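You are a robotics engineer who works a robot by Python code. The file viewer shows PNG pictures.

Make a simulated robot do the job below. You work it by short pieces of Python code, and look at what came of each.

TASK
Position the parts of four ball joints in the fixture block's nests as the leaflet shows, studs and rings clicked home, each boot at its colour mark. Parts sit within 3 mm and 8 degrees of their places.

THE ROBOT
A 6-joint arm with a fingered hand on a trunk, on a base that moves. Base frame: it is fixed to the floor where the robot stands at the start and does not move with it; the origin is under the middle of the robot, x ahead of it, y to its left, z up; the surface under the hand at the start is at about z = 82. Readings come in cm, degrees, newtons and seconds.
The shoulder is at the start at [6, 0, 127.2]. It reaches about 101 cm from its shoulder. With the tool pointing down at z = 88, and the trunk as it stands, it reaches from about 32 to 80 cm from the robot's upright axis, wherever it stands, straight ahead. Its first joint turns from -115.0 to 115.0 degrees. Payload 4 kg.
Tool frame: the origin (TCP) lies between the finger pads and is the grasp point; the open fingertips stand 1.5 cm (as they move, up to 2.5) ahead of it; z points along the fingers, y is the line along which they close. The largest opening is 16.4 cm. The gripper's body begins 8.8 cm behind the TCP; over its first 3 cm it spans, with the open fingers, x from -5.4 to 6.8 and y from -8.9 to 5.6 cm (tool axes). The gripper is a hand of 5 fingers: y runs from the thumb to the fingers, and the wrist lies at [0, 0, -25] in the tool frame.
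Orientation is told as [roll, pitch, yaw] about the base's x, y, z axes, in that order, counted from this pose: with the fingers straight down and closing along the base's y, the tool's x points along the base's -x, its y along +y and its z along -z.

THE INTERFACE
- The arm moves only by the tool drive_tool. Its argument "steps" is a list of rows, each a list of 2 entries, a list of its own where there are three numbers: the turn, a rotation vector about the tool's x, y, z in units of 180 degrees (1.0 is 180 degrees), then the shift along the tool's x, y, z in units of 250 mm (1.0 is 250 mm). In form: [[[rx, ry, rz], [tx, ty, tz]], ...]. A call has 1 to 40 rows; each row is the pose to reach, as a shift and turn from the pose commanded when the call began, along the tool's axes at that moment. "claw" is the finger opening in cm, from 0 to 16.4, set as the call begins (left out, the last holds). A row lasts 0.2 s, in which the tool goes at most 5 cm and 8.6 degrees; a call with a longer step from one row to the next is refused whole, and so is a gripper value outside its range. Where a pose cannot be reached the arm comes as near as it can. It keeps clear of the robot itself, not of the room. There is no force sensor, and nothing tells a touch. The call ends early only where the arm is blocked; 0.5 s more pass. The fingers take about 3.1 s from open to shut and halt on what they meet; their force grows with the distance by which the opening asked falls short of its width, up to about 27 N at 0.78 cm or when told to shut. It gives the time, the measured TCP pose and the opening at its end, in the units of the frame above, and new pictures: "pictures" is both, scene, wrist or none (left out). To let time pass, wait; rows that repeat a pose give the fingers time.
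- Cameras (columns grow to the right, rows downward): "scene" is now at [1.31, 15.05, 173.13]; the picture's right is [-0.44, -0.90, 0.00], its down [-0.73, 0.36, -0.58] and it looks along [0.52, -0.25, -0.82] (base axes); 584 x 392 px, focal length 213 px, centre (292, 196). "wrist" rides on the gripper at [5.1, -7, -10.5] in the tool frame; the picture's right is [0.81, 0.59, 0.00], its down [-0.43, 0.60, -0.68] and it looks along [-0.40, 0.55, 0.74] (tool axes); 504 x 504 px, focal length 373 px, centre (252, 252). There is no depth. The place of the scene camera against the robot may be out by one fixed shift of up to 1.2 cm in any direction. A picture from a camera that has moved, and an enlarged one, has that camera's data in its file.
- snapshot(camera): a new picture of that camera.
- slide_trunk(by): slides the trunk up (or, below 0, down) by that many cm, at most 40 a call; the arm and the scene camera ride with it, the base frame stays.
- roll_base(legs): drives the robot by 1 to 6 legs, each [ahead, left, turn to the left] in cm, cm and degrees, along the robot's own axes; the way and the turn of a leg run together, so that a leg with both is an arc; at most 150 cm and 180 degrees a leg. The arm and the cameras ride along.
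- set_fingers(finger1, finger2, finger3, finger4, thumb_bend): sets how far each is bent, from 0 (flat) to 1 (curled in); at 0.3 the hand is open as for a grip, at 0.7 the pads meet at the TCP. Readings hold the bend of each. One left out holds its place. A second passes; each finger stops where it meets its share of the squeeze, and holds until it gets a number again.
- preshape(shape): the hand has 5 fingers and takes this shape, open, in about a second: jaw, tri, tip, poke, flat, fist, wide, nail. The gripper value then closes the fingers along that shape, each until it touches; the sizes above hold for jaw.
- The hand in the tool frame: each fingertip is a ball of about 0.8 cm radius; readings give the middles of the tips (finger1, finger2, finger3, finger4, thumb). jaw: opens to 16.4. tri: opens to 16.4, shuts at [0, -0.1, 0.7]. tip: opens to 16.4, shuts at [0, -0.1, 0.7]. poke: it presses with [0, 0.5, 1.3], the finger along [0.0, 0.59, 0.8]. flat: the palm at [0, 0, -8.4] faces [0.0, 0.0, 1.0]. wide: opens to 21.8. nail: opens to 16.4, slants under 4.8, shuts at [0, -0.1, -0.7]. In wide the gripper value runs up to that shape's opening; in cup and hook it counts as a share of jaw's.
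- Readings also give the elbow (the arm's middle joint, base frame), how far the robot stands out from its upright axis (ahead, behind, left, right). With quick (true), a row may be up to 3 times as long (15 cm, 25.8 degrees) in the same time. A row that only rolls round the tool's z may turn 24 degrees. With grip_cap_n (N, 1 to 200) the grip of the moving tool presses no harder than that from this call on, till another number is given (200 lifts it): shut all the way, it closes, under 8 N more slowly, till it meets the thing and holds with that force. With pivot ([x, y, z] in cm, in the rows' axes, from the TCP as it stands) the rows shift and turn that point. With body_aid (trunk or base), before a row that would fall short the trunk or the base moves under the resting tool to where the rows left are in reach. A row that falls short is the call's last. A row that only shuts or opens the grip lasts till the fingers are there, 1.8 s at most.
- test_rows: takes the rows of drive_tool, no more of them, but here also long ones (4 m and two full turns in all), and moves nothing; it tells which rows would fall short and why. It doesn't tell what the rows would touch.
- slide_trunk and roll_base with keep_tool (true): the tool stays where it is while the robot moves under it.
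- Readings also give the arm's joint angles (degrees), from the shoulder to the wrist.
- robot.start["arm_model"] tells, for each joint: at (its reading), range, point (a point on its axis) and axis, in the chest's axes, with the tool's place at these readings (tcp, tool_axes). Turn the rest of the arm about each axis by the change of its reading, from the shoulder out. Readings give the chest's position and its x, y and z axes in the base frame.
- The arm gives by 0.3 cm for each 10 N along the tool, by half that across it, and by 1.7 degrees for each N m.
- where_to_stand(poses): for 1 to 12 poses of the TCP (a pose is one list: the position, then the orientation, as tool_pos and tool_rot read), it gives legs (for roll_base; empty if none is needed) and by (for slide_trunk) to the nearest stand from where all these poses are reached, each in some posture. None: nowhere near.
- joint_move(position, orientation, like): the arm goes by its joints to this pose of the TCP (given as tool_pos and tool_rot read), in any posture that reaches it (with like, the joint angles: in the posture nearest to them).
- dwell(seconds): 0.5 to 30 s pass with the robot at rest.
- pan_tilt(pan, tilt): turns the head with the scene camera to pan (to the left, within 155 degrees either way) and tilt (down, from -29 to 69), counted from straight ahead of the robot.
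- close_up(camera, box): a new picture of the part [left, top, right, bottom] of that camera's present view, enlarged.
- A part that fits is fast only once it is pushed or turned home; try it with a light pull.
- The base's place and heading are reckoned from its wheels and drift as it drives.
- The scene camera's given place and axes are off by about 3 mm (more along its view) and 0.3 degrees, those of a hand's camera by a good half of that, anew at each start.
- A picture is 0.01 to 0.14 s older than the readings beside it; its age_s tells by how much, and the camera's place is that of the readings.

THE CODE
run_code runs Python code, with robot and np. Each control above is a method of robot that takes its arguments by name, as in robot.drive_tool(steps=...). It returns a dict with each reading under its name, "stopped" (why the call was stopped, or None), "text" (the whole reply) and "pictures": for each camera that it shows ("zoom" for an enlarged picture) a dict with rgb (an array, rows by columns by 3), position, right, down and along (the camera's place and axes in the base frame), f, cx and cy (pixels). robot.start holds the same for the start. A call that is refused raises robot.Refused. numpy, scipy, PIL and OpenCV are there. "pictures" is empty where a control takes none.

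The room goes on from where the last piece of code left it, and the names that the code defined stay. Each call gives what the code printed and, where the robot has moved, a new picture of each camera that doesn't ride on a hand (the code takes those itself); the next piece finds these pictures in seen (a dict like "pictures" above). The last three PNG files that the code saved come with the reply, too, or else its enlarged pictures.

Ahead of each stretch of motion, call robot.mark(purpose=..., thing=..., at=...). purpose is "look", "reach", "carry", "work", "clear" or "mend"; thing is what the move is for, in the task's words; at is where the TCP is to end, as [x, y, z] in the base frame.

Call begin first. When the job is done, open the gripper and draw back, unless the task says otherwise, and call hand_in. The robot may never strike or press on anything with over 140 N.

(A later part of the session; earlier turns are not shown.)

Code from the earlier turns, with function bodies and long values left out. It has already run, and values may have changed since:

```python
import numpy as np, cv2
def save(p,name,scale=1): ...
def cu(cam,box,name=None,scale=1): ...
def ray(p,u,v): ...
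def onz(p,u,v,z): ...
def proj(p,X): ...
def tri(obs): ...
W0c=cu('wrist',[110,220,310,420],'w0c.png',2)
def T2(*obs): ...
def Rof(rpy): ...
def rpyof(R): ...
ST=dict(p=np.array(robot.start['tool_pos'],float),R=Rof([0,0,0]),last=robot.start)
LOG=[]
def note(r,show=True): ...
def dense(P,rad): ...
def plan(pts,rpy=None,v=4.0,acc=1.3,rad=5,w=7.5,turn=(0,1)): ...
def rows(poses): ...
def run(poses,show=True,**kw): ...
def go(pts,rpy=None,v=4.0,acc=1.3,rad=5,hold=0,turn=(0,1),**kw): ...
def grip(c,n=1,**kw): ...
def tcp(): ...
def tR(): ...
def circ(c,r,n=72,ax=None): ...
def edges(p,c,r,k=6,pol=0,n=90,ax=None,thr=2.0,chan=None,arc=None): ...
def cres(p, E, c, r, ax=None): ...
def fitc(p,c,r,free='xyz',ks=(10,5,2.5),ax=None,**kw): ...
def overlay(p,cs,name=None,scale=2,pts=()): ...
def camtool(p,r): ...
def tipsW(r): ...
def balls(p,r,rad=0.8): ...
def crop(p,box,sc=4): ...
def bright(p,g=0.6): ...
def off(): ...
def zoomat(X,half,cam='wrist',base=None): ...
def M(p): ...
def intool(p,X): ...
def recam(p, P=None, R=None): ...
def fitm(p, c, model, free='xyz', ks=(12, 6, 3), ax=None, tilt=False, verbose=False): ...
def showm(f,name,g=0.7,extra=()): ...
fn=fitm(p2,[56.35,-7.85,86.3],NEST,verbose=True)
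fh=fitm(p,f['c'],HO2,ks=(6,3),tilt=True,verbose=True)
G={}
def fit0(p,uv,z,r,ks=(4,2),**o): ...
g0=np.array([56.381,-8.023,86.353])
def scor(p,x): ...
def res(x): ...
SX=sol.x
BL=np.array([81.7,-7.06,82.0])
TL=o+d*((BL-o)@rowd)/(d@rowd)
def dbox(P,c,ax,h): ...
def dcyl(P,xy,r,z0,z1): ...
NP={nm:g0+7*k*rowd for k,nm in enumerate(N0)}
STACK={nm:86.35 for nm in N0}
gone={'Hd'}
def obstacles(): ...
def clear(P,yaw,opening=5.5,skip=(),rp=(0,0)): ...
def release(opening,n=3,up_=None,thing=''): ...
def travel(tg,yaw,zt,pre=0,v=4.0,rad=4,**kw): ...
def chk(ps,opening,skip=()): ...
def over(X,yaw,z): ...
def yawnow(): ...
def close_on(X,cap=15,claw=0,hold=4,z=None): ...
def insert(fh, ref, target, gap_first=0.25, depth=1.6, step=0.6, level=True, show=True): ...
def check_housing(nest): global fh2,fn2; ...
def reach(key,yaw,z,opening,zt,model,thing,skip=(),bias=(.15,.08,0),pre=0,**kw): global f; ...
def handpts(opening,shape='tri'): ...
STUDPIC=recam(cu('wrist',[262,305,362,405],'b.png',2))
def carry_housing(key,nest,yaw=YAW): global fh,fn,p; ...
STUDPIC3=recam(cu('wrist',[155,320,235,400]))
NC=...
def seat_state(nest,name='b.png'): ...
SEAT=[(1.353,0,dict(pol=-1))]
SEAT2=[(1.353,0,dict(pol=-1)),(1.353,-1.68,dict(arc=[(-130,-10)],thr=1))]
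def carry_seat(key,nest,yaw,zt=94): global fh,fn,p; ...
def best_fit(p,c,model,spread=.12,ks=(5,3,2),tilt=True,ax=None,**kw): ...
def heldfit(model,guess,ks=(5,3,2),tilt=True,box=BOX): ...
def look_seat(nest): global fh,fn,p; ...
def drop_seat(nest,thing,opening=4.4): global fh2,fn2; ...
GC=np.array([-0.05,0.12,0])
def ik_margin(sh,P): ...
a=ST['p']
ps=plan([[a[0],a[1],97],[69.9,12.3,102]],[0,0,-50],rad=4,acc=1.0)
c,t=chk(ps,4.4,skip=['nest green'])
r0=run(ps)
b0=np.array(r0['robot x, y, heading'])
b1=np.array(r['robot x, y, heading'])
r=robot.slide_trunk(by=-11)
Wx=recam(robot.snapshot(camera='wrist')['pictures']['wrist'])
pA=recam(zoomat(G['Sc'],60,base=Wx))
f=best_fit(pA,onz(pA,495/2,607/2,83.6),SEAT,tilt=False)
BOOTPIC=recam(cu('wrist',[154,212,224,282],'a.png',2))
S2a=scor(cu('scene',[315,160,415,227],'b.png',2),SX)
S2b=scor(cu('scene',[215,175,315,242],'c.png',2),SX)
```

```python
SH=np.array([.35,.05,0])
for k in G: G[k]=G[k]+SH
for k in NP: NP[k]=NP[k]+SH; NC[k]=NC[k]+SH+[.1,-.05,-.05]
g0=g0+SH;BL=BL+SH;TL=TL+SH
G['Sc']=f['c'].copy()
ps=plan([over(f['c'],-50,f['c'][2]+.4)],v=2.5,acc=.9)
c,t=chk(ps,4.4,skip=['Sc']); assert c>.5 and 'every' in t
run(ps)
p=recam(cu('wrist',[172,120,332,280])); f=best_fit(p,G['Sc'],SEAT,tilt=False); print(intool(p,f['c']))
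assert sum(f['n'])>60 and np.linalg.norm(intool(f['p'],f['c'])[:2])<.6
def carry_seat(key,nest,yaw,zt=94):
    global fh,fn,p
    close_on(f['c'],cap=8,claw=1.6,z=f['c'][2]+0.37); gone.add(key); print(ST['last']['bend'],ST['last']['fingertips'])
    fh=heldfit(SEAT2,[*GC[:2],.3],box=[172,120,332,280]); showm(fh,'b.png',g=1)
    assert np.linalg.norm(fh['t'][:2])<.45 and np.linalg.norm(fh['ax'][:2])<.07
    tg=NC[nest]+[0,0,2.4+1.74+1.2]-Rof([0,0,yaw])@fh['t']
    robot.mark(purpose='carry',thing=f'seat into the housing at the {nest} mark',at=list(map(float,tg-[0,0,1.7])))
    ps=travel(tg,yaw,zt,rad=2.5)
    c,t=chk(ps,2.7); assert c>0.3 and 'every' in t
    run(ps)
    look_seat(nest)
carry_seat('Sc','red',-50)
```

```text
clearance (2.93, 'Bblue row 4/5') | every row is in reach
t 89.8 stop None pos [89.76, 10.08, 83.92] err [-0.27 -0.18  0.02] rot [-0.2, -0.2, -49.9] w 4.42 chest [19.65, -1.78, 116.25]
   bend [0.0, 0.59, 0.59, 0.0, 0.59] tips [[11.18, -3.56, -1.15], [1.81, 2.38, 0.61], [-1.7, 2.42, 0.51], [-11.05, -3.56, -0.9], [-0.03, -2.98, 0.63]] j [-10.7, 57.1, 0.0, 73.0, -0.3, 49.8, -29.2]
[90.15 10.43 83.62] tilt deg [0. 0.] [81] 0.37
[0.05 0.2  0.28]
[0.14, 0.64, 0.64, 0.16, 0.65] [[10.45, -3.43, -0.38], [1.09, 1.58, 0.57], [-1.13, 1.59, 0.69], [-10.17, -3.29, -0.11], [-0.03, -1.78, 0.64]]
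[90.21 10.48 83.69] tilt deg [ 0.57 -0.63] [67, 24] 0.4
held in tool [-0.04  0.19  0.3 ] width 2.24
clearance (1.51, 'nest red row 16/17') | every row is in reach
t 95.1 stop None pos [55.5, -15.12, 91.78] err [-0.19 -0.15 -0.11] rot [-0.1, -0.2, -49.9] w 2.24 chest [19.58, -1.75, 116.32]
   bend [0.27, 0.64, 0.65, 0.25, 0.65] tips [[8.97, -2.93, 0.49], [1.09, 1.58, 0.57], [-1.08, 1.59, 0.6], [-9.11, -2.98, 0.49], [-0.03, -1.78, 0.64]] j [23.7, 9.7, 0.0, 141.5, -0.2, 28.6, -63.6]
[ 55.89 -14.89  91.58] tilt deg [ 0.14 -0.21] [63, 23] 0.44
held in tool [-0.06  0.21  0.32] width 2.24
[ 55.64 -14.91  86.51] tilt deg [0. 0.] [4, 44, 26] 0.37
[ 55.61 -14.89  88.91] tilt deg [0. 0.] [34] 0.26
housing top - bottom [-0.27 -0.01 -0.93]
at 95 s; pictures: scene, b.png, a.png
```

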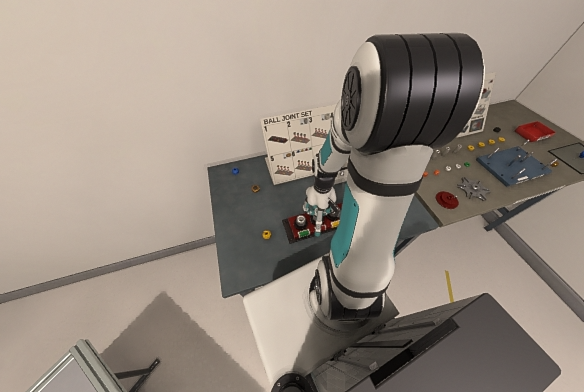

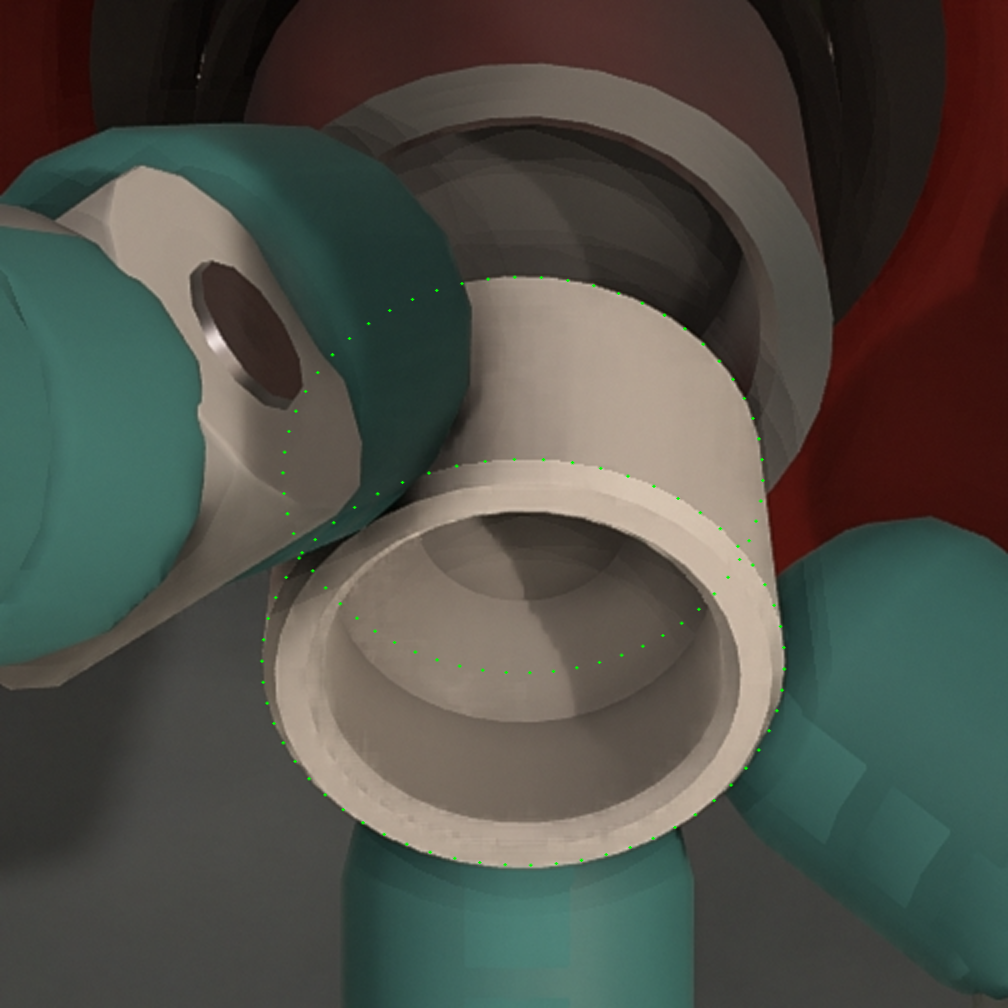

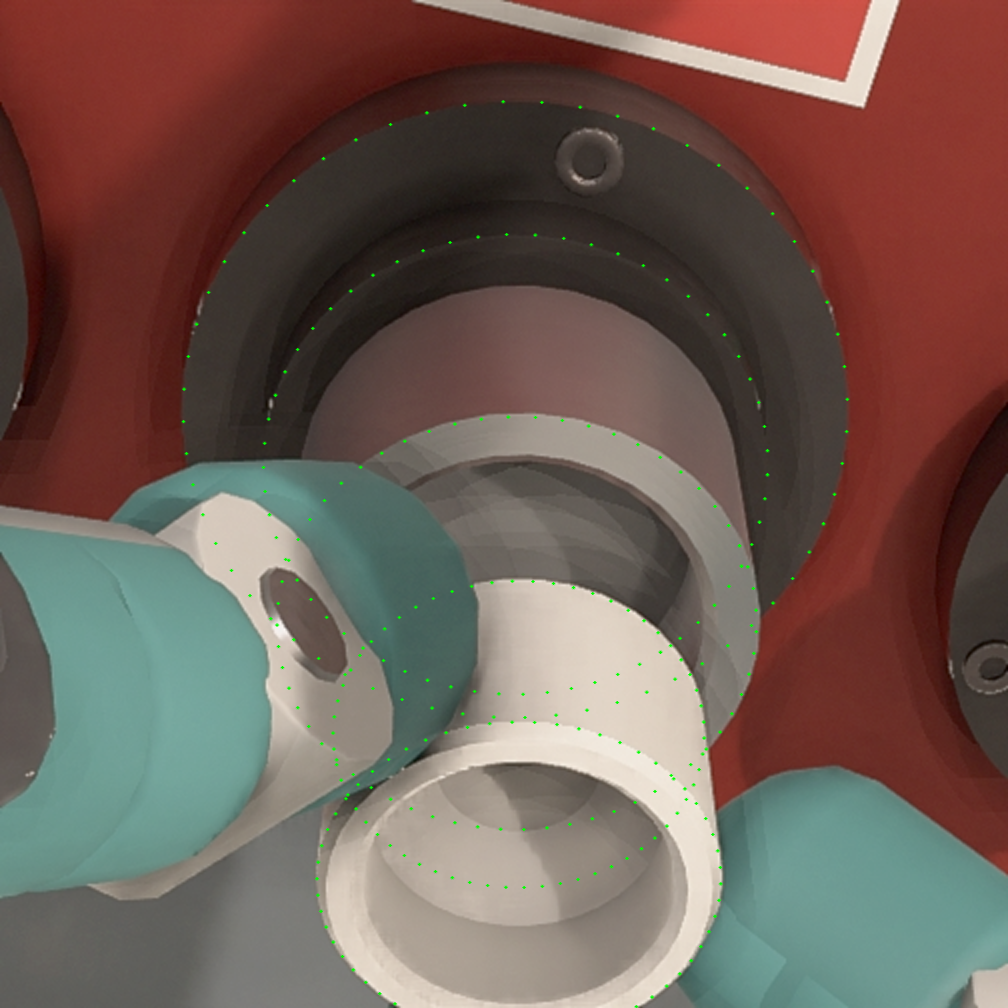

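```python
ok=drop_seat('red','fourth seat');print(ok)
```

```text
t 96.8 stop None pos [55.33, -15.12, 90.53] err [-0.09 -0.14  0.01] rot [-0.1, -0.1, -49.9] w 2.26 chest [19.56, -1.76, 116.32]
   bend [0.27, 0.65, 0.65, 0.25, 0.65] tips [[8.97, -2.93, 0.49], [1.09, 1.58, 0.57], [-1.08, 1.59, 0.6], [-9.11, -2.98, 0.49], [-0.03, -1.78, 0.64]] j [23.7, 11.5, 0.0, 142.1, -0.4, 26.2, -63.5]
[ 55.85 -14.88  89.96] tilt deg [-1.09  2.51] [73] 0.35
held in tool [-0.2   0.4   0.56] width 2.26
[ 55.57 -14.98  86.51] tilt deg [0. 0.] [24, 28, 12, 13] 0.42
seat edge above housing top [0.28 0.1  1.05] in-hand slip [-0.14  0.19  0.24]
False
at 97 s; pictures: scene, a.png
```

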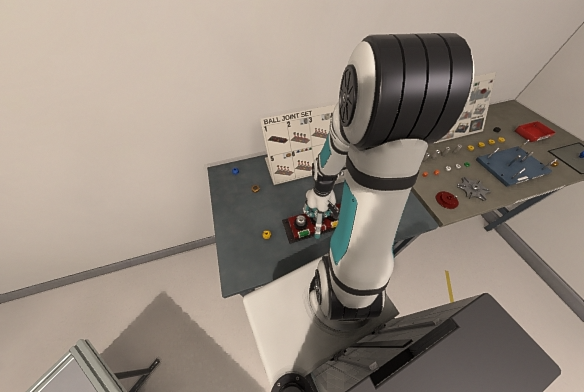

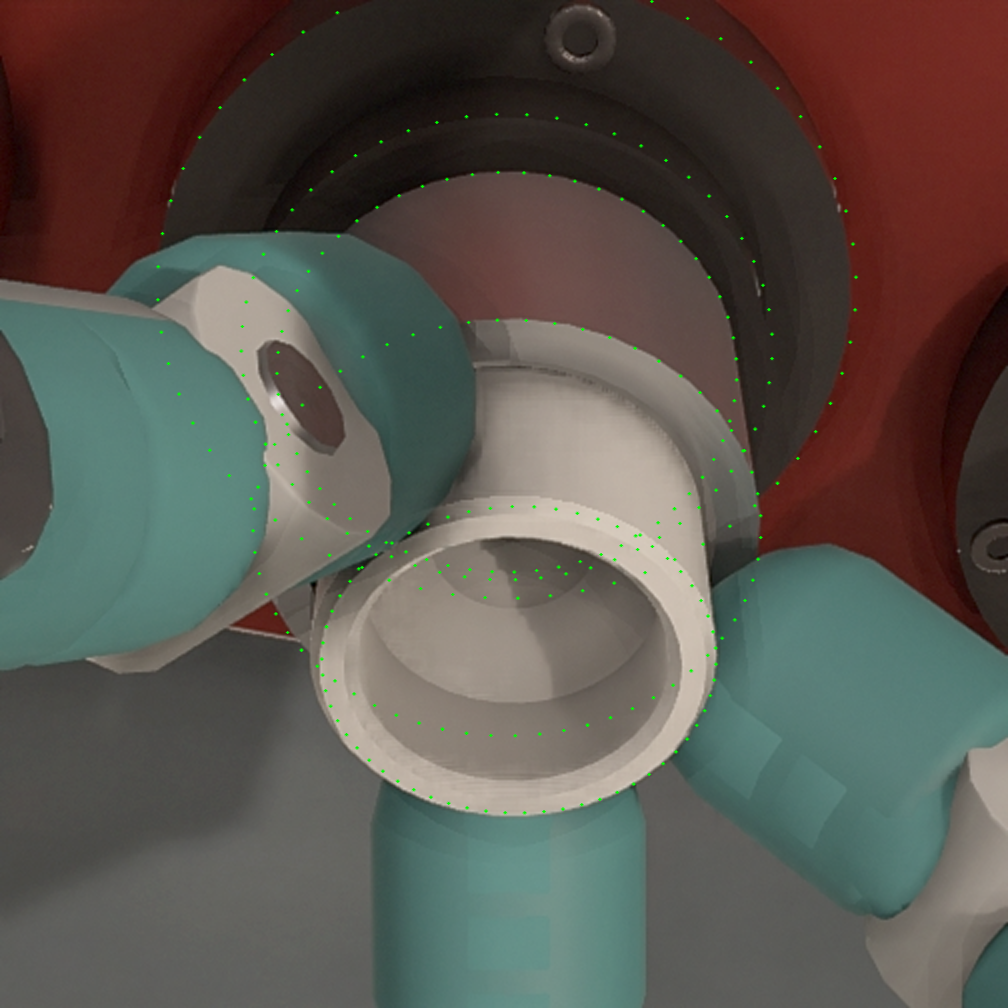

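```python
release(4.2,thing='fourth seat')
d=seat_state('red'); STACK['red']=89.15
# stud model from the earlier picture
P1=STUDPIC
top=fitc(P1,onz(P1,552/2,819/2,87.0),.42,'xyr',ks=(8,4,2),thr=.5);print('top',top['c'],top['r'],top['n'])
P2=STUDPIC3
t2=fitc(P2,tri([(P2,*proj(P2,G['T3']-SH)[0])]*1+[(W0c,250,250)])[0] if False else G['T3']-SH,.42,'xyr',ks=(12,6,3),thr=.5);print('top3',t2['c'],t2['r'],t2['n'])
c=top['c']
overlay(bright(P1),[(c,top['r']),(c-[0,0,.25],.5),(c-[0,0,2.2],.8),(c-[0,0,2.2],.9)],'a.png');
for k in range(4): print(k,[(y,clear([*G[f'T{k}'][:2],86.6],y,2.6,skip=[f'T{k}','rack'])[0]) for y in range(-70,-131,-10)])
```

```text
[ 55.74 -15.01  86.29] tilt deg [0. 0.] [30, 30, 15] 0.55
[ 55.65 -15.02  88.85] tilt deg [0. 0.] [55] 0.22
[ 55.72 -15.04  89.2 ] tilt deg [-0.5  -0.24] [82] 0.33
seat edge above housing [ 0.07 -0.01  0.35]
top [ 73.42 -28.63  87.  ] 0.5217251798174033 87
top3 [ 70.75 -42.91  87.09] 0.37882700610405406 29
0 [(-70, (0.3, 'T2')), (-80, (-1.3, 'T2')), (-90, (0.2, 'T2')), (-100, (1.9, 'T2')), (-110, (2.0, 'T1')), (-120, (1.5, 'T1')), (-130, (1.0, 'T1'))]
1 [(-70, (0.3, 'T3')), (-80, (-1.3, 'T3')), (-90, (0.2, 'T3')), (-100, (1.9, 'T3')), (-110, (1.9, 'T2')), (-120, (1.4, 'T2')), (-130, (0.9, 'T2'))]
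2 [(-70, (1.1, 'T1')), (-80, (1.6, 'T1')), (-90, (2.1, 'T1')), (-100, (1.3, 'T0')), (-110, (-0.4, 'T0')), (-120, (-0.9, 'T0')), (-130, (0.9, 'T0'))]
3 [(-70, (1.1, 'T2')), (-80, (1.6, 'T2')), (-90, (2.1, 'T2')), (-100, (1.4, 'T1')), (-110, (-0.4, 'T1')), (-120, (-0.9, 'T1')), (-130, (0.8, 'T1'))]
at 98 s; pictures: scene, b.png, a.png
```

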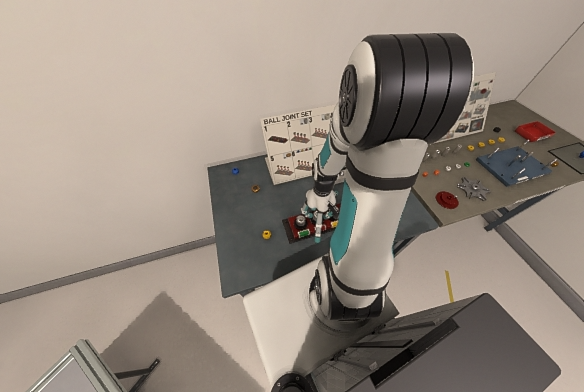

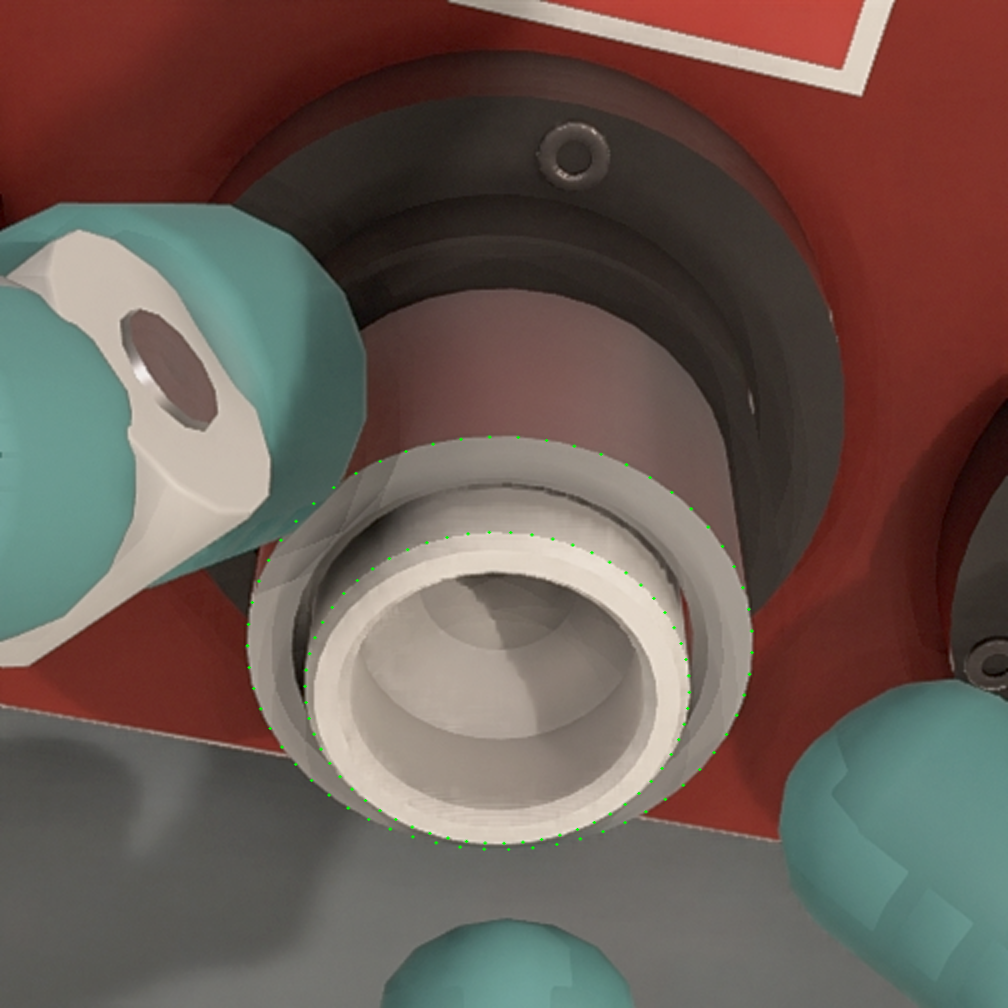

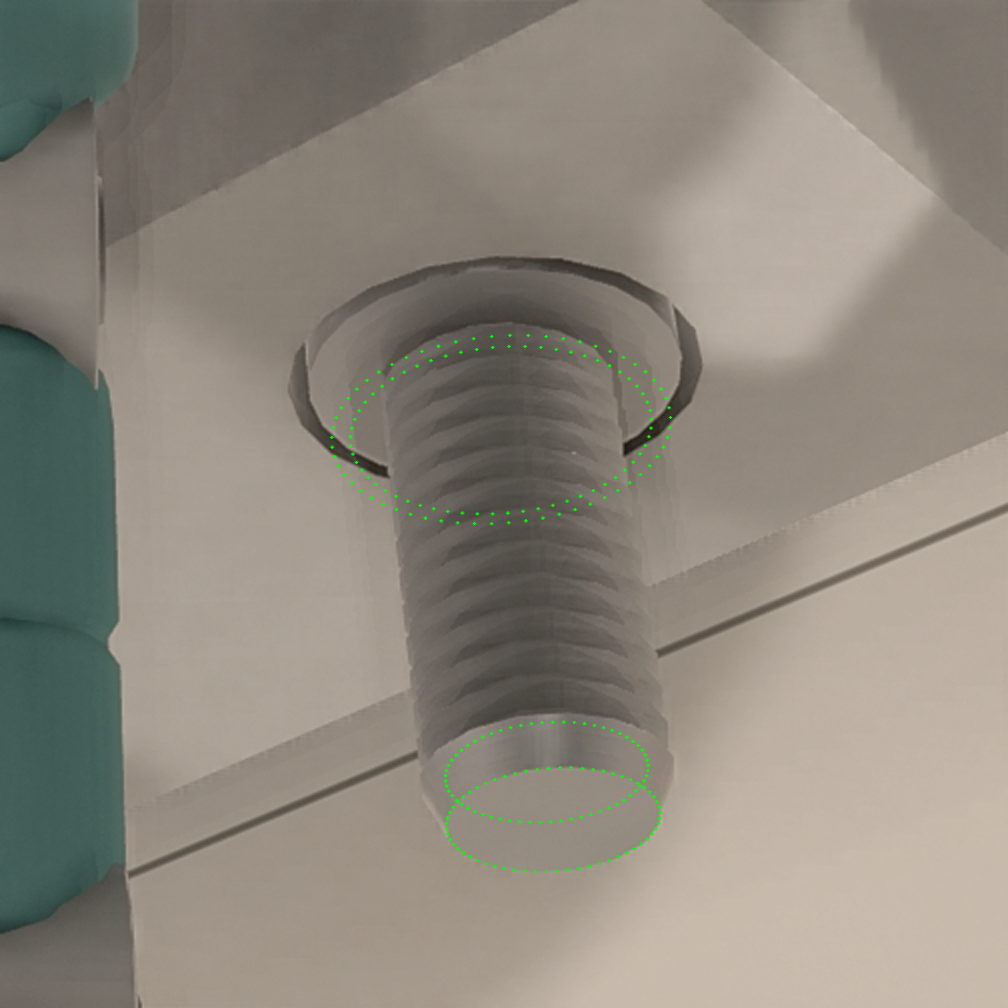

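```python
dn=np.array([55.65,-15.0,86.45])-NC['red']; print(dn)
for k in NC: NC[k]=NC[k]+dn
tg=over(G['T0']+[.15,-.2,0],-100,90.5)
robot.mark(purpose='reach',thing='first stud',at=[float(tg[0]),float(tg[1]),86.7])
ps=travel(tg,-100,94,rad=2.5)
c,t=chk(ps,4.2,skip=['nest red']); assert c>.5 and 'every' in t
run(ps,claw=3.6)
Wx=recam(robot.snapshot(camera='wrist')['pictures']['wrist']);save(Wx,'a.png',2)
pA=recam(zoomat(G['T0']-[0,0,1],50,base=Wx));save(bright(pA,.7),'b.png',2)
```

```text
[-0.22 -0.12  0.2 ]
clearance (1.93, 'nest green row 0/11') | every row is in reach
t 101.2 stop None pos [73.37, -28.14, 90.55] err [-0.12 -0.11  0.05] rot [0.0, -0.2, -100.0] w 3.5 chest [19.79, -1.92, 116.25]
   bend [0.0, 0.61, 0.61, 0.0, 0.61] tips [[11.27, -3.74, -1.09], [1.4, 2.08, 0.71], [-1.46, 2.12, 0.7], [-11.31, -3.61, -0.99], [-0.01, -2.55, 0.72]] j [28.6, 35.9, 0.0, 101.1, -0.3, 42.8, -18.4]
at 101 s; pictures: scene, a.png, b.png
```

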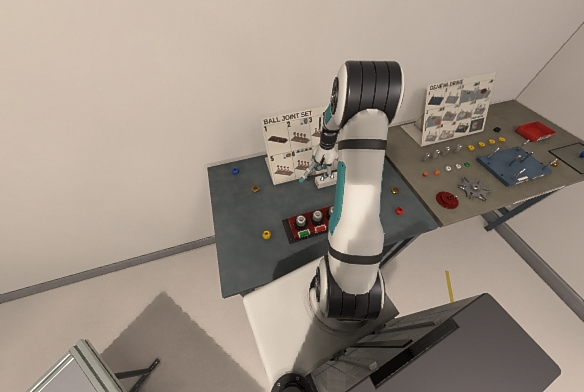

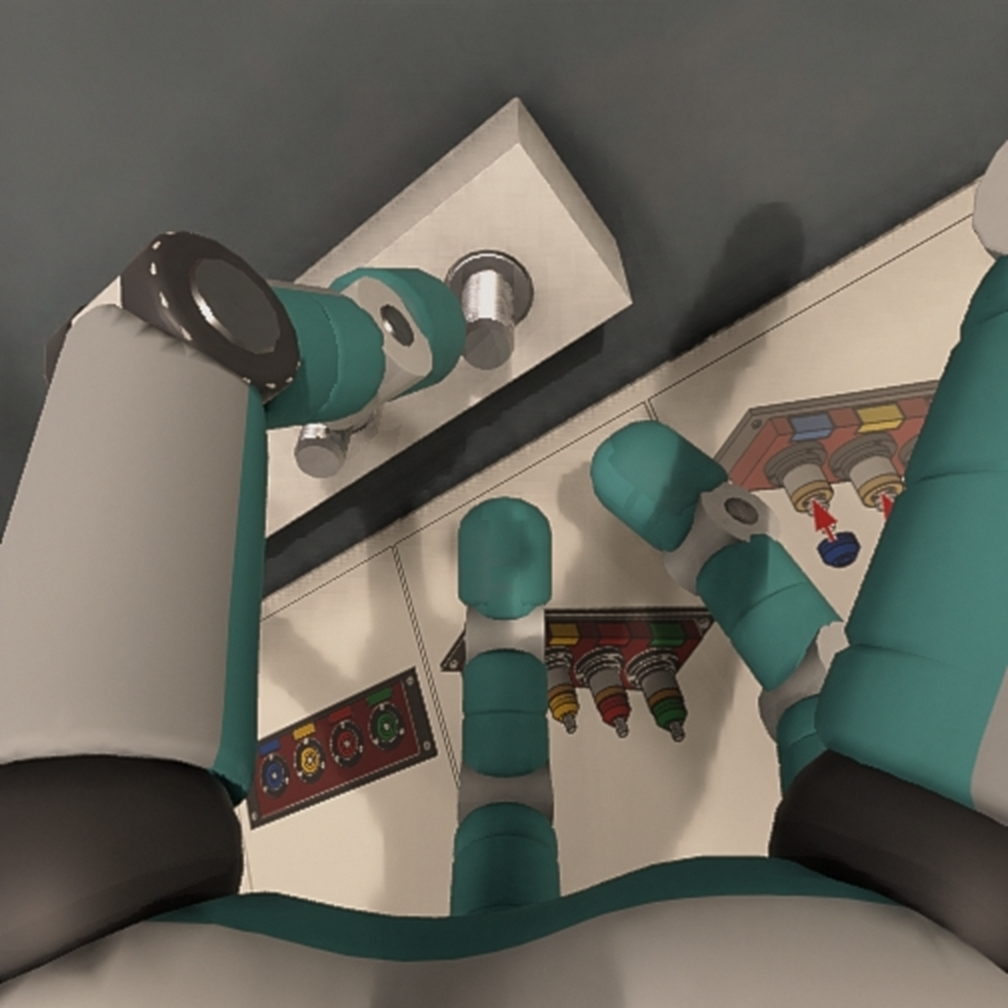

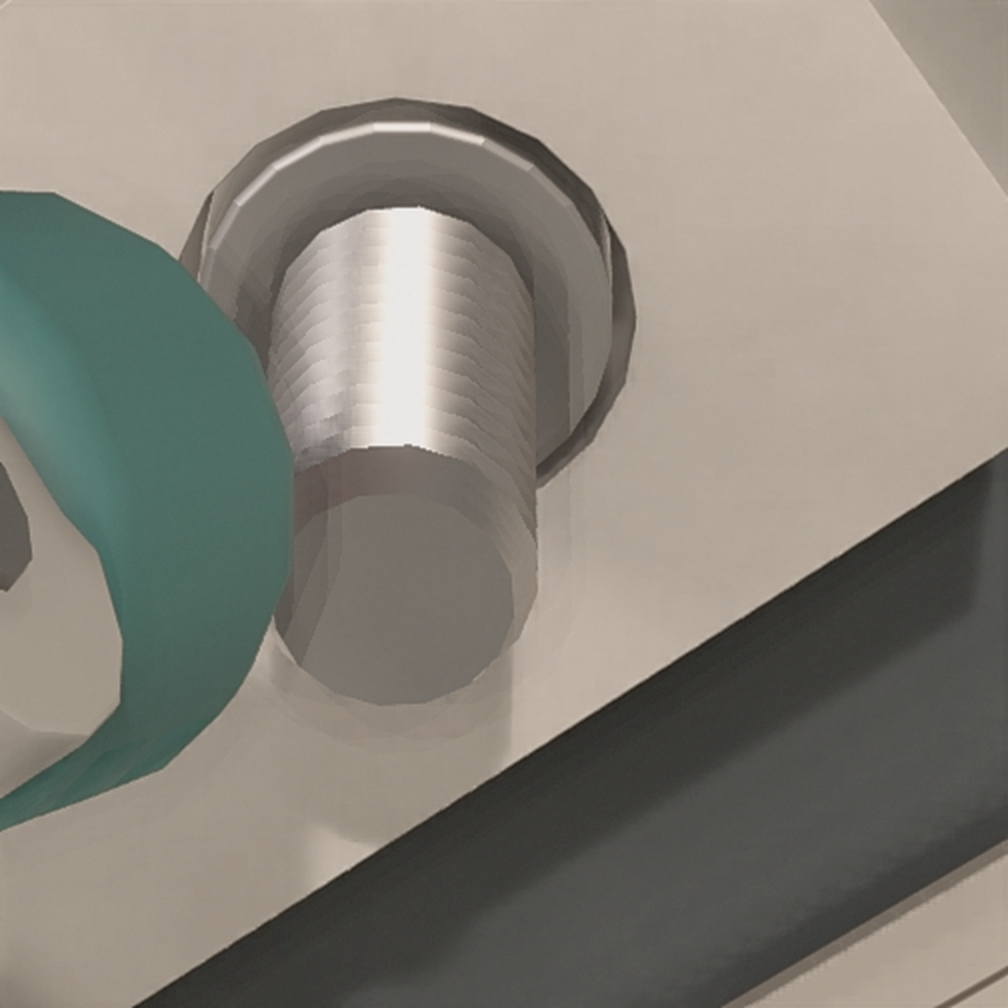

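```python
pL=cu('wrist',[270,300,360,390]);save(bright(dict(pL,rgb=np.rot90(pL['rgb'],2).copy()),.8),'a.png',2)
pL=cu('wrist',[355,195,455,295]);save(bright(dict(pL,rgb=np.rot90(pL['rgb'],2).copy()),.8),'c.png',2)
pT1=recam(cu('wrist',[125,195,195,265]))
for z in (87.0,87.3,87.6):
    a=fitc(pA,onz(pA,396/2,598/2,z),.5,'xyr',ks=(8,4,2),thr=.5)
    b=fitc(pT1,onz(Wx,319/2,456/2,z),.5,'xyr',ks=(12,6,3),thr=.5)
    print(z,a['c'],round(a['r'],3),a['n'],b['c'],round(b['r'],3),b['n'],np.linalg.norm(a['c']-b['c']))
a=fitc(pA,onz(pA,396/2,598/2,87.35),.5,'xyr',ks=(8,4,2),thr=.5);c=a['c']
overlay(bright(pA),[(c,a['r']),(c-[0,0,.25],.6),(c-[0,0,2.4],.96),(c-[0,0,2.5],1.07)],'b.png');
```

```text
87.0 [ 73.05 -28.17  87.  ] 0.513 81 [ 72.16 -33.12  87.  ] 0.586 37 5.027077507049032
87.3 [ 72.93 -28.04  87.3 ] 0.502 82 [ 72.08 -32.89  87.3 ] 0.592 54 4.93036629996341
87.6 [ 72.82 -27.9   87.6 ] 0.491 82 [ 71.98 -32.65  87.6 ] 0.582 52 4.825548742494507
at 101 s; pictures: a.png, c.png, b.png
```

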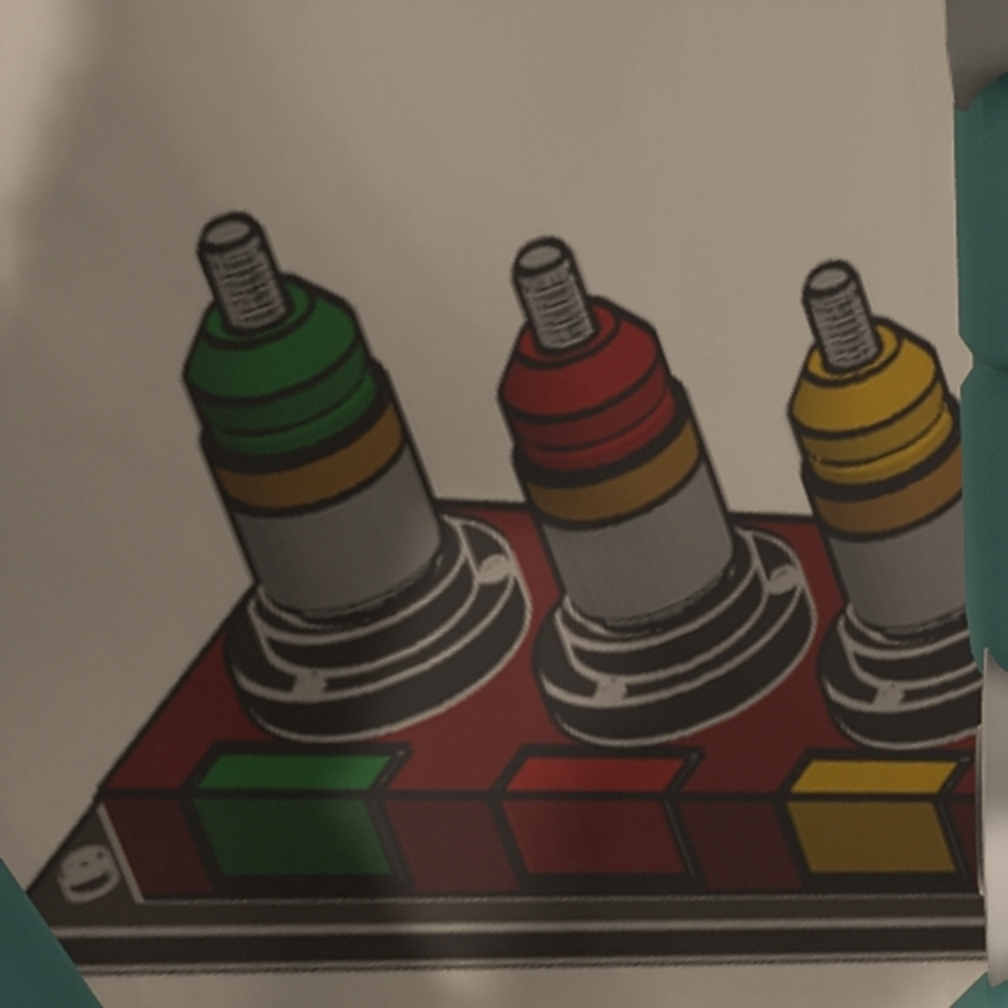

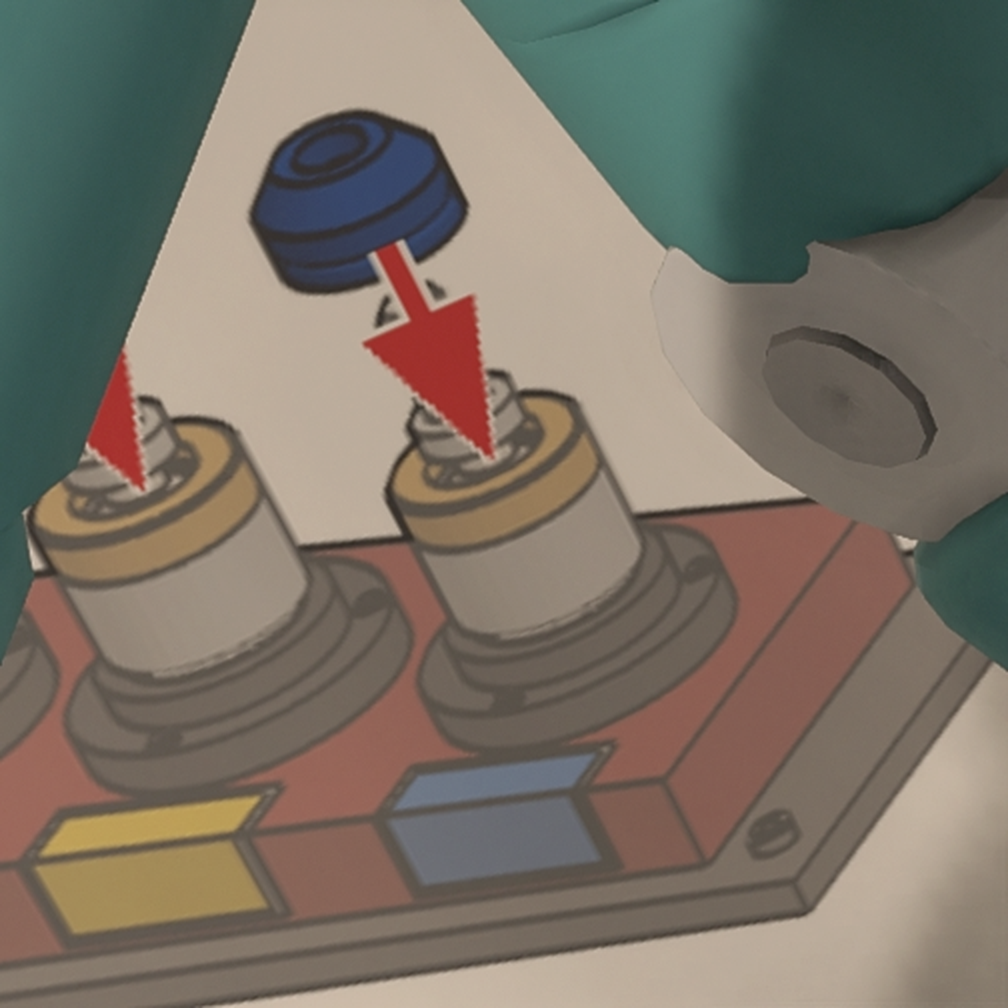

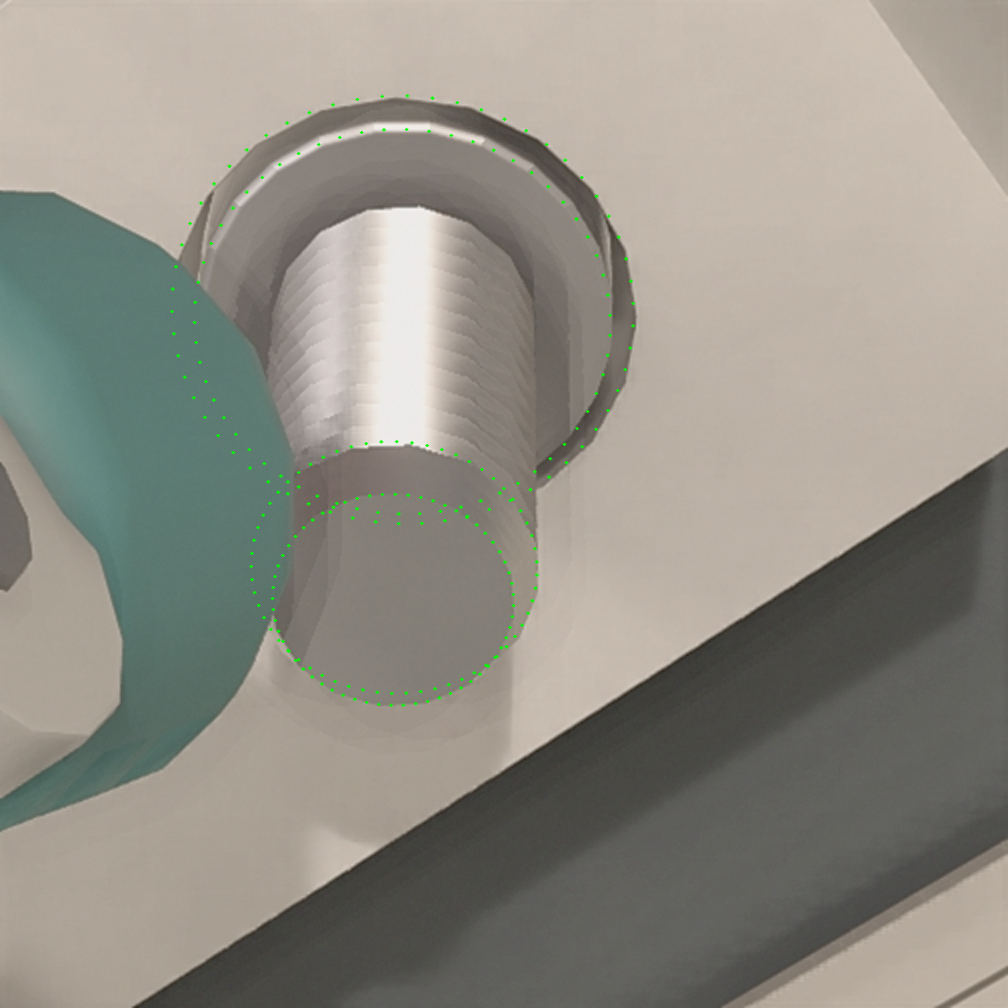

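```python
STUD=[(.5,0,dict(thr=.5)),(.6,-.25,dict(thr=1,arc=[(-150,-20)]))]
STUDC=STUD+[(.97,-2.43,dict(thr=1,arc=[(-100,20)]))]
dT=c-G['T0']; print(dT)
for k in range(4): G[f'T{k}']=G[f'T{k}']+dT
r=go([over(c,-100,86.85)],v=1.6,acc=.8,claw=2.8)
p=recam(cu('wrist',[182,150,322,290])); f=best_fit(p,c,STUDC,tilt=False); print(intool(p,f['c'])); showm(f,'a.png');
```

```text
[-0.53 -0.12  0.29]
t 102.5 stop None pos [72.56, -27.9, 86.89] err [-0.25  0.04  0.04] rot [0.1, -0.3, -99.7] w 2.85 chest [19.78, -1.91, 116.25]
   bend [0.07, 0.64, 0.64, 0.0, 0.63] tips [[10.88, -3.44, -0.73], [1.24, 1.75, 0.66], [-1.34, 1.71, 0.67], [-11.06, -3.64, -1.02], [-0.02, -2.22, 0.74]] j [28.9, 39.1, 0.0, 102.4, -0.3, 38.3, -18.8]
[ 73.03 -28.    87.48] tilt deg [0. 0.] [82, 8, 28] 0.36
[-0.01  0.23 -0.63]
at 102 s; pictures: scene, a.png
```

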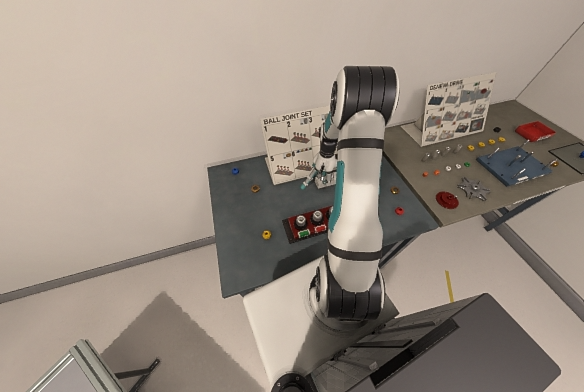

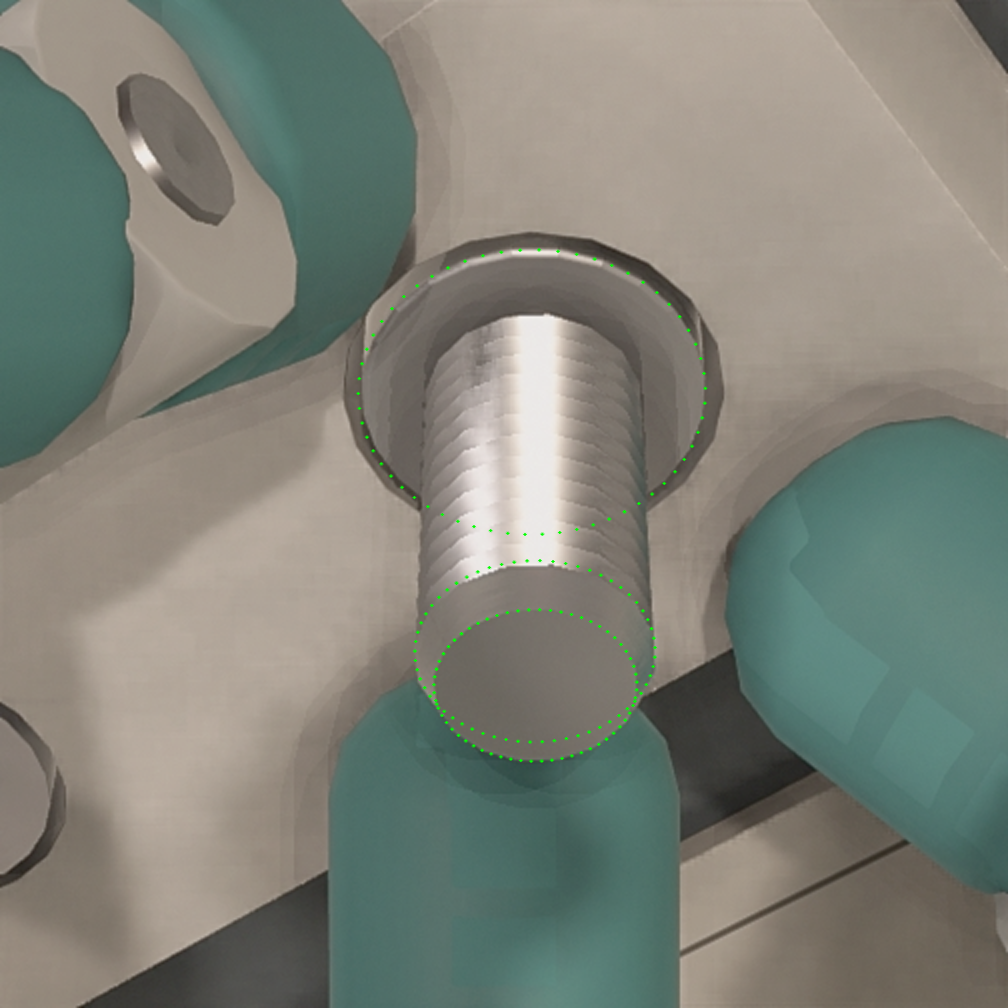

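```python
close_on(f['c'],cap=200,claw=0,hold=5); gone.add('T0'); print(ST['last']['bend'],ST['last']['fingertips'],ST['last']['width'])
fh=heldfit(STUD,[-.05,.12,-.63],box=[192,160,312,280],tilt=False); showm(fh,'a.png');
```

```text
[0.11, 0.7, 0.71, 0.11, 0.65] [[10.56, -3.42, -0.43], [0.48, 0.6, 0.56], [-0.49, 0.39, 0.54], [-10.72, -3.52, -0.6], [-0.01, -1.43, 0.4]] 1.22
[ 72.86 -27.84  87.37] tilt deg [0. 0.] [42, 11] 0.47
held in tool [ 0.08 -0.08 -0.52] width 1.22
at 104 s; pictures: scene, a.png
```

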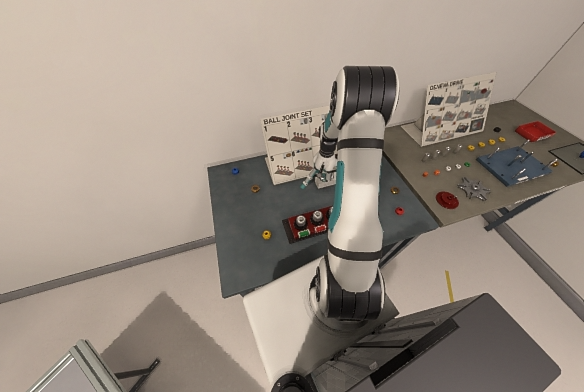

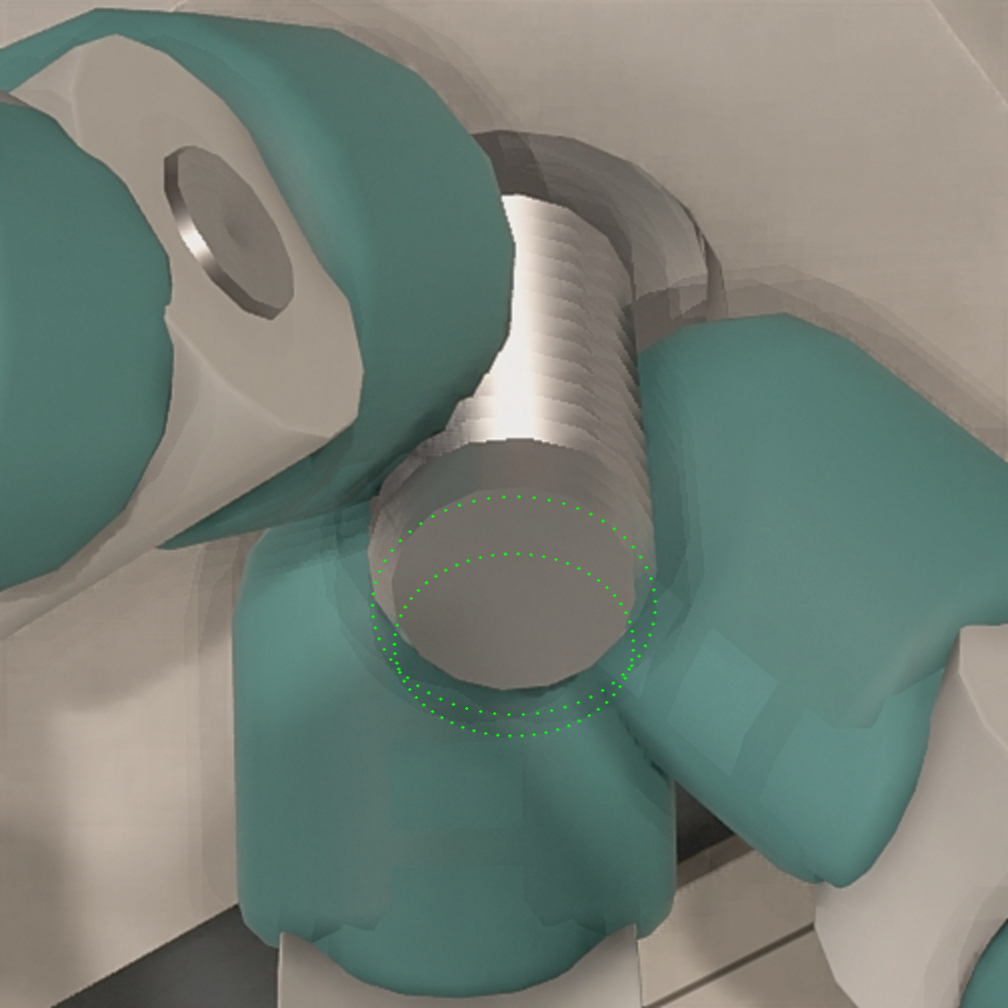

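```python
print(LOG[-2]['cmd'],LOG[-2]['tool_pos'],LOG[-2]['tool_rot'],LOG[-2]['joint angles']);print(LOG[-1]['cmd'],LOG[-1]['tool_pos'],LOG[-1]['tool_rot'],LOG[-1]['joint angles'])
p=fh['p']
fh=best_fit(p,ST['p']+ST['R']@np.array([.2,-.25,-.6]),STUD,tilt=False); fh['t']=intool(p,fh['c']); print(fh['t']); showm(fh,'b.png')
Wy=recam(robot.snapshot(camera='wrist')['pictures']['wrist'])
# rack corners and leaflet lines as seen from the hover, drawn into the present picture
pts=[onz(Wx,519/2,144/2,84.85),onz(Wx,633/2,303/2,84.85),onz(Wx,516/2,97/2,81.9),onz(Wx,646/2,402/2,82.9),onz(Wx,392/2,547/2,82.9)]
overlay(Wy,[],'a.png',pts=pts);
cu('scene',[295,160,375,214],'c.png',2);
```

```text
[ 72.81 -27.94  86.85] [72.56, -27.9, 86.89] [0.1, -0.3, -99.7] [28.9, 39.1, 0.0, 102.4, -0.3, 38.3, -18.8]
[ 72.92 -27.93  86.85] [72.94, -28.07, 86.97] [0.3, -0.3, -99.8] [28.9, 39.0, 0.0, 102.2, -0.3, 38.3, -18.8]
[ 72.58 -27.56  87.5 ] tilt deg [0. 0.] [52, 28] 0.55
[ 0.3  -0.4  -0.65]
at 104 s; pictures: b.png, a.png, c.png
```

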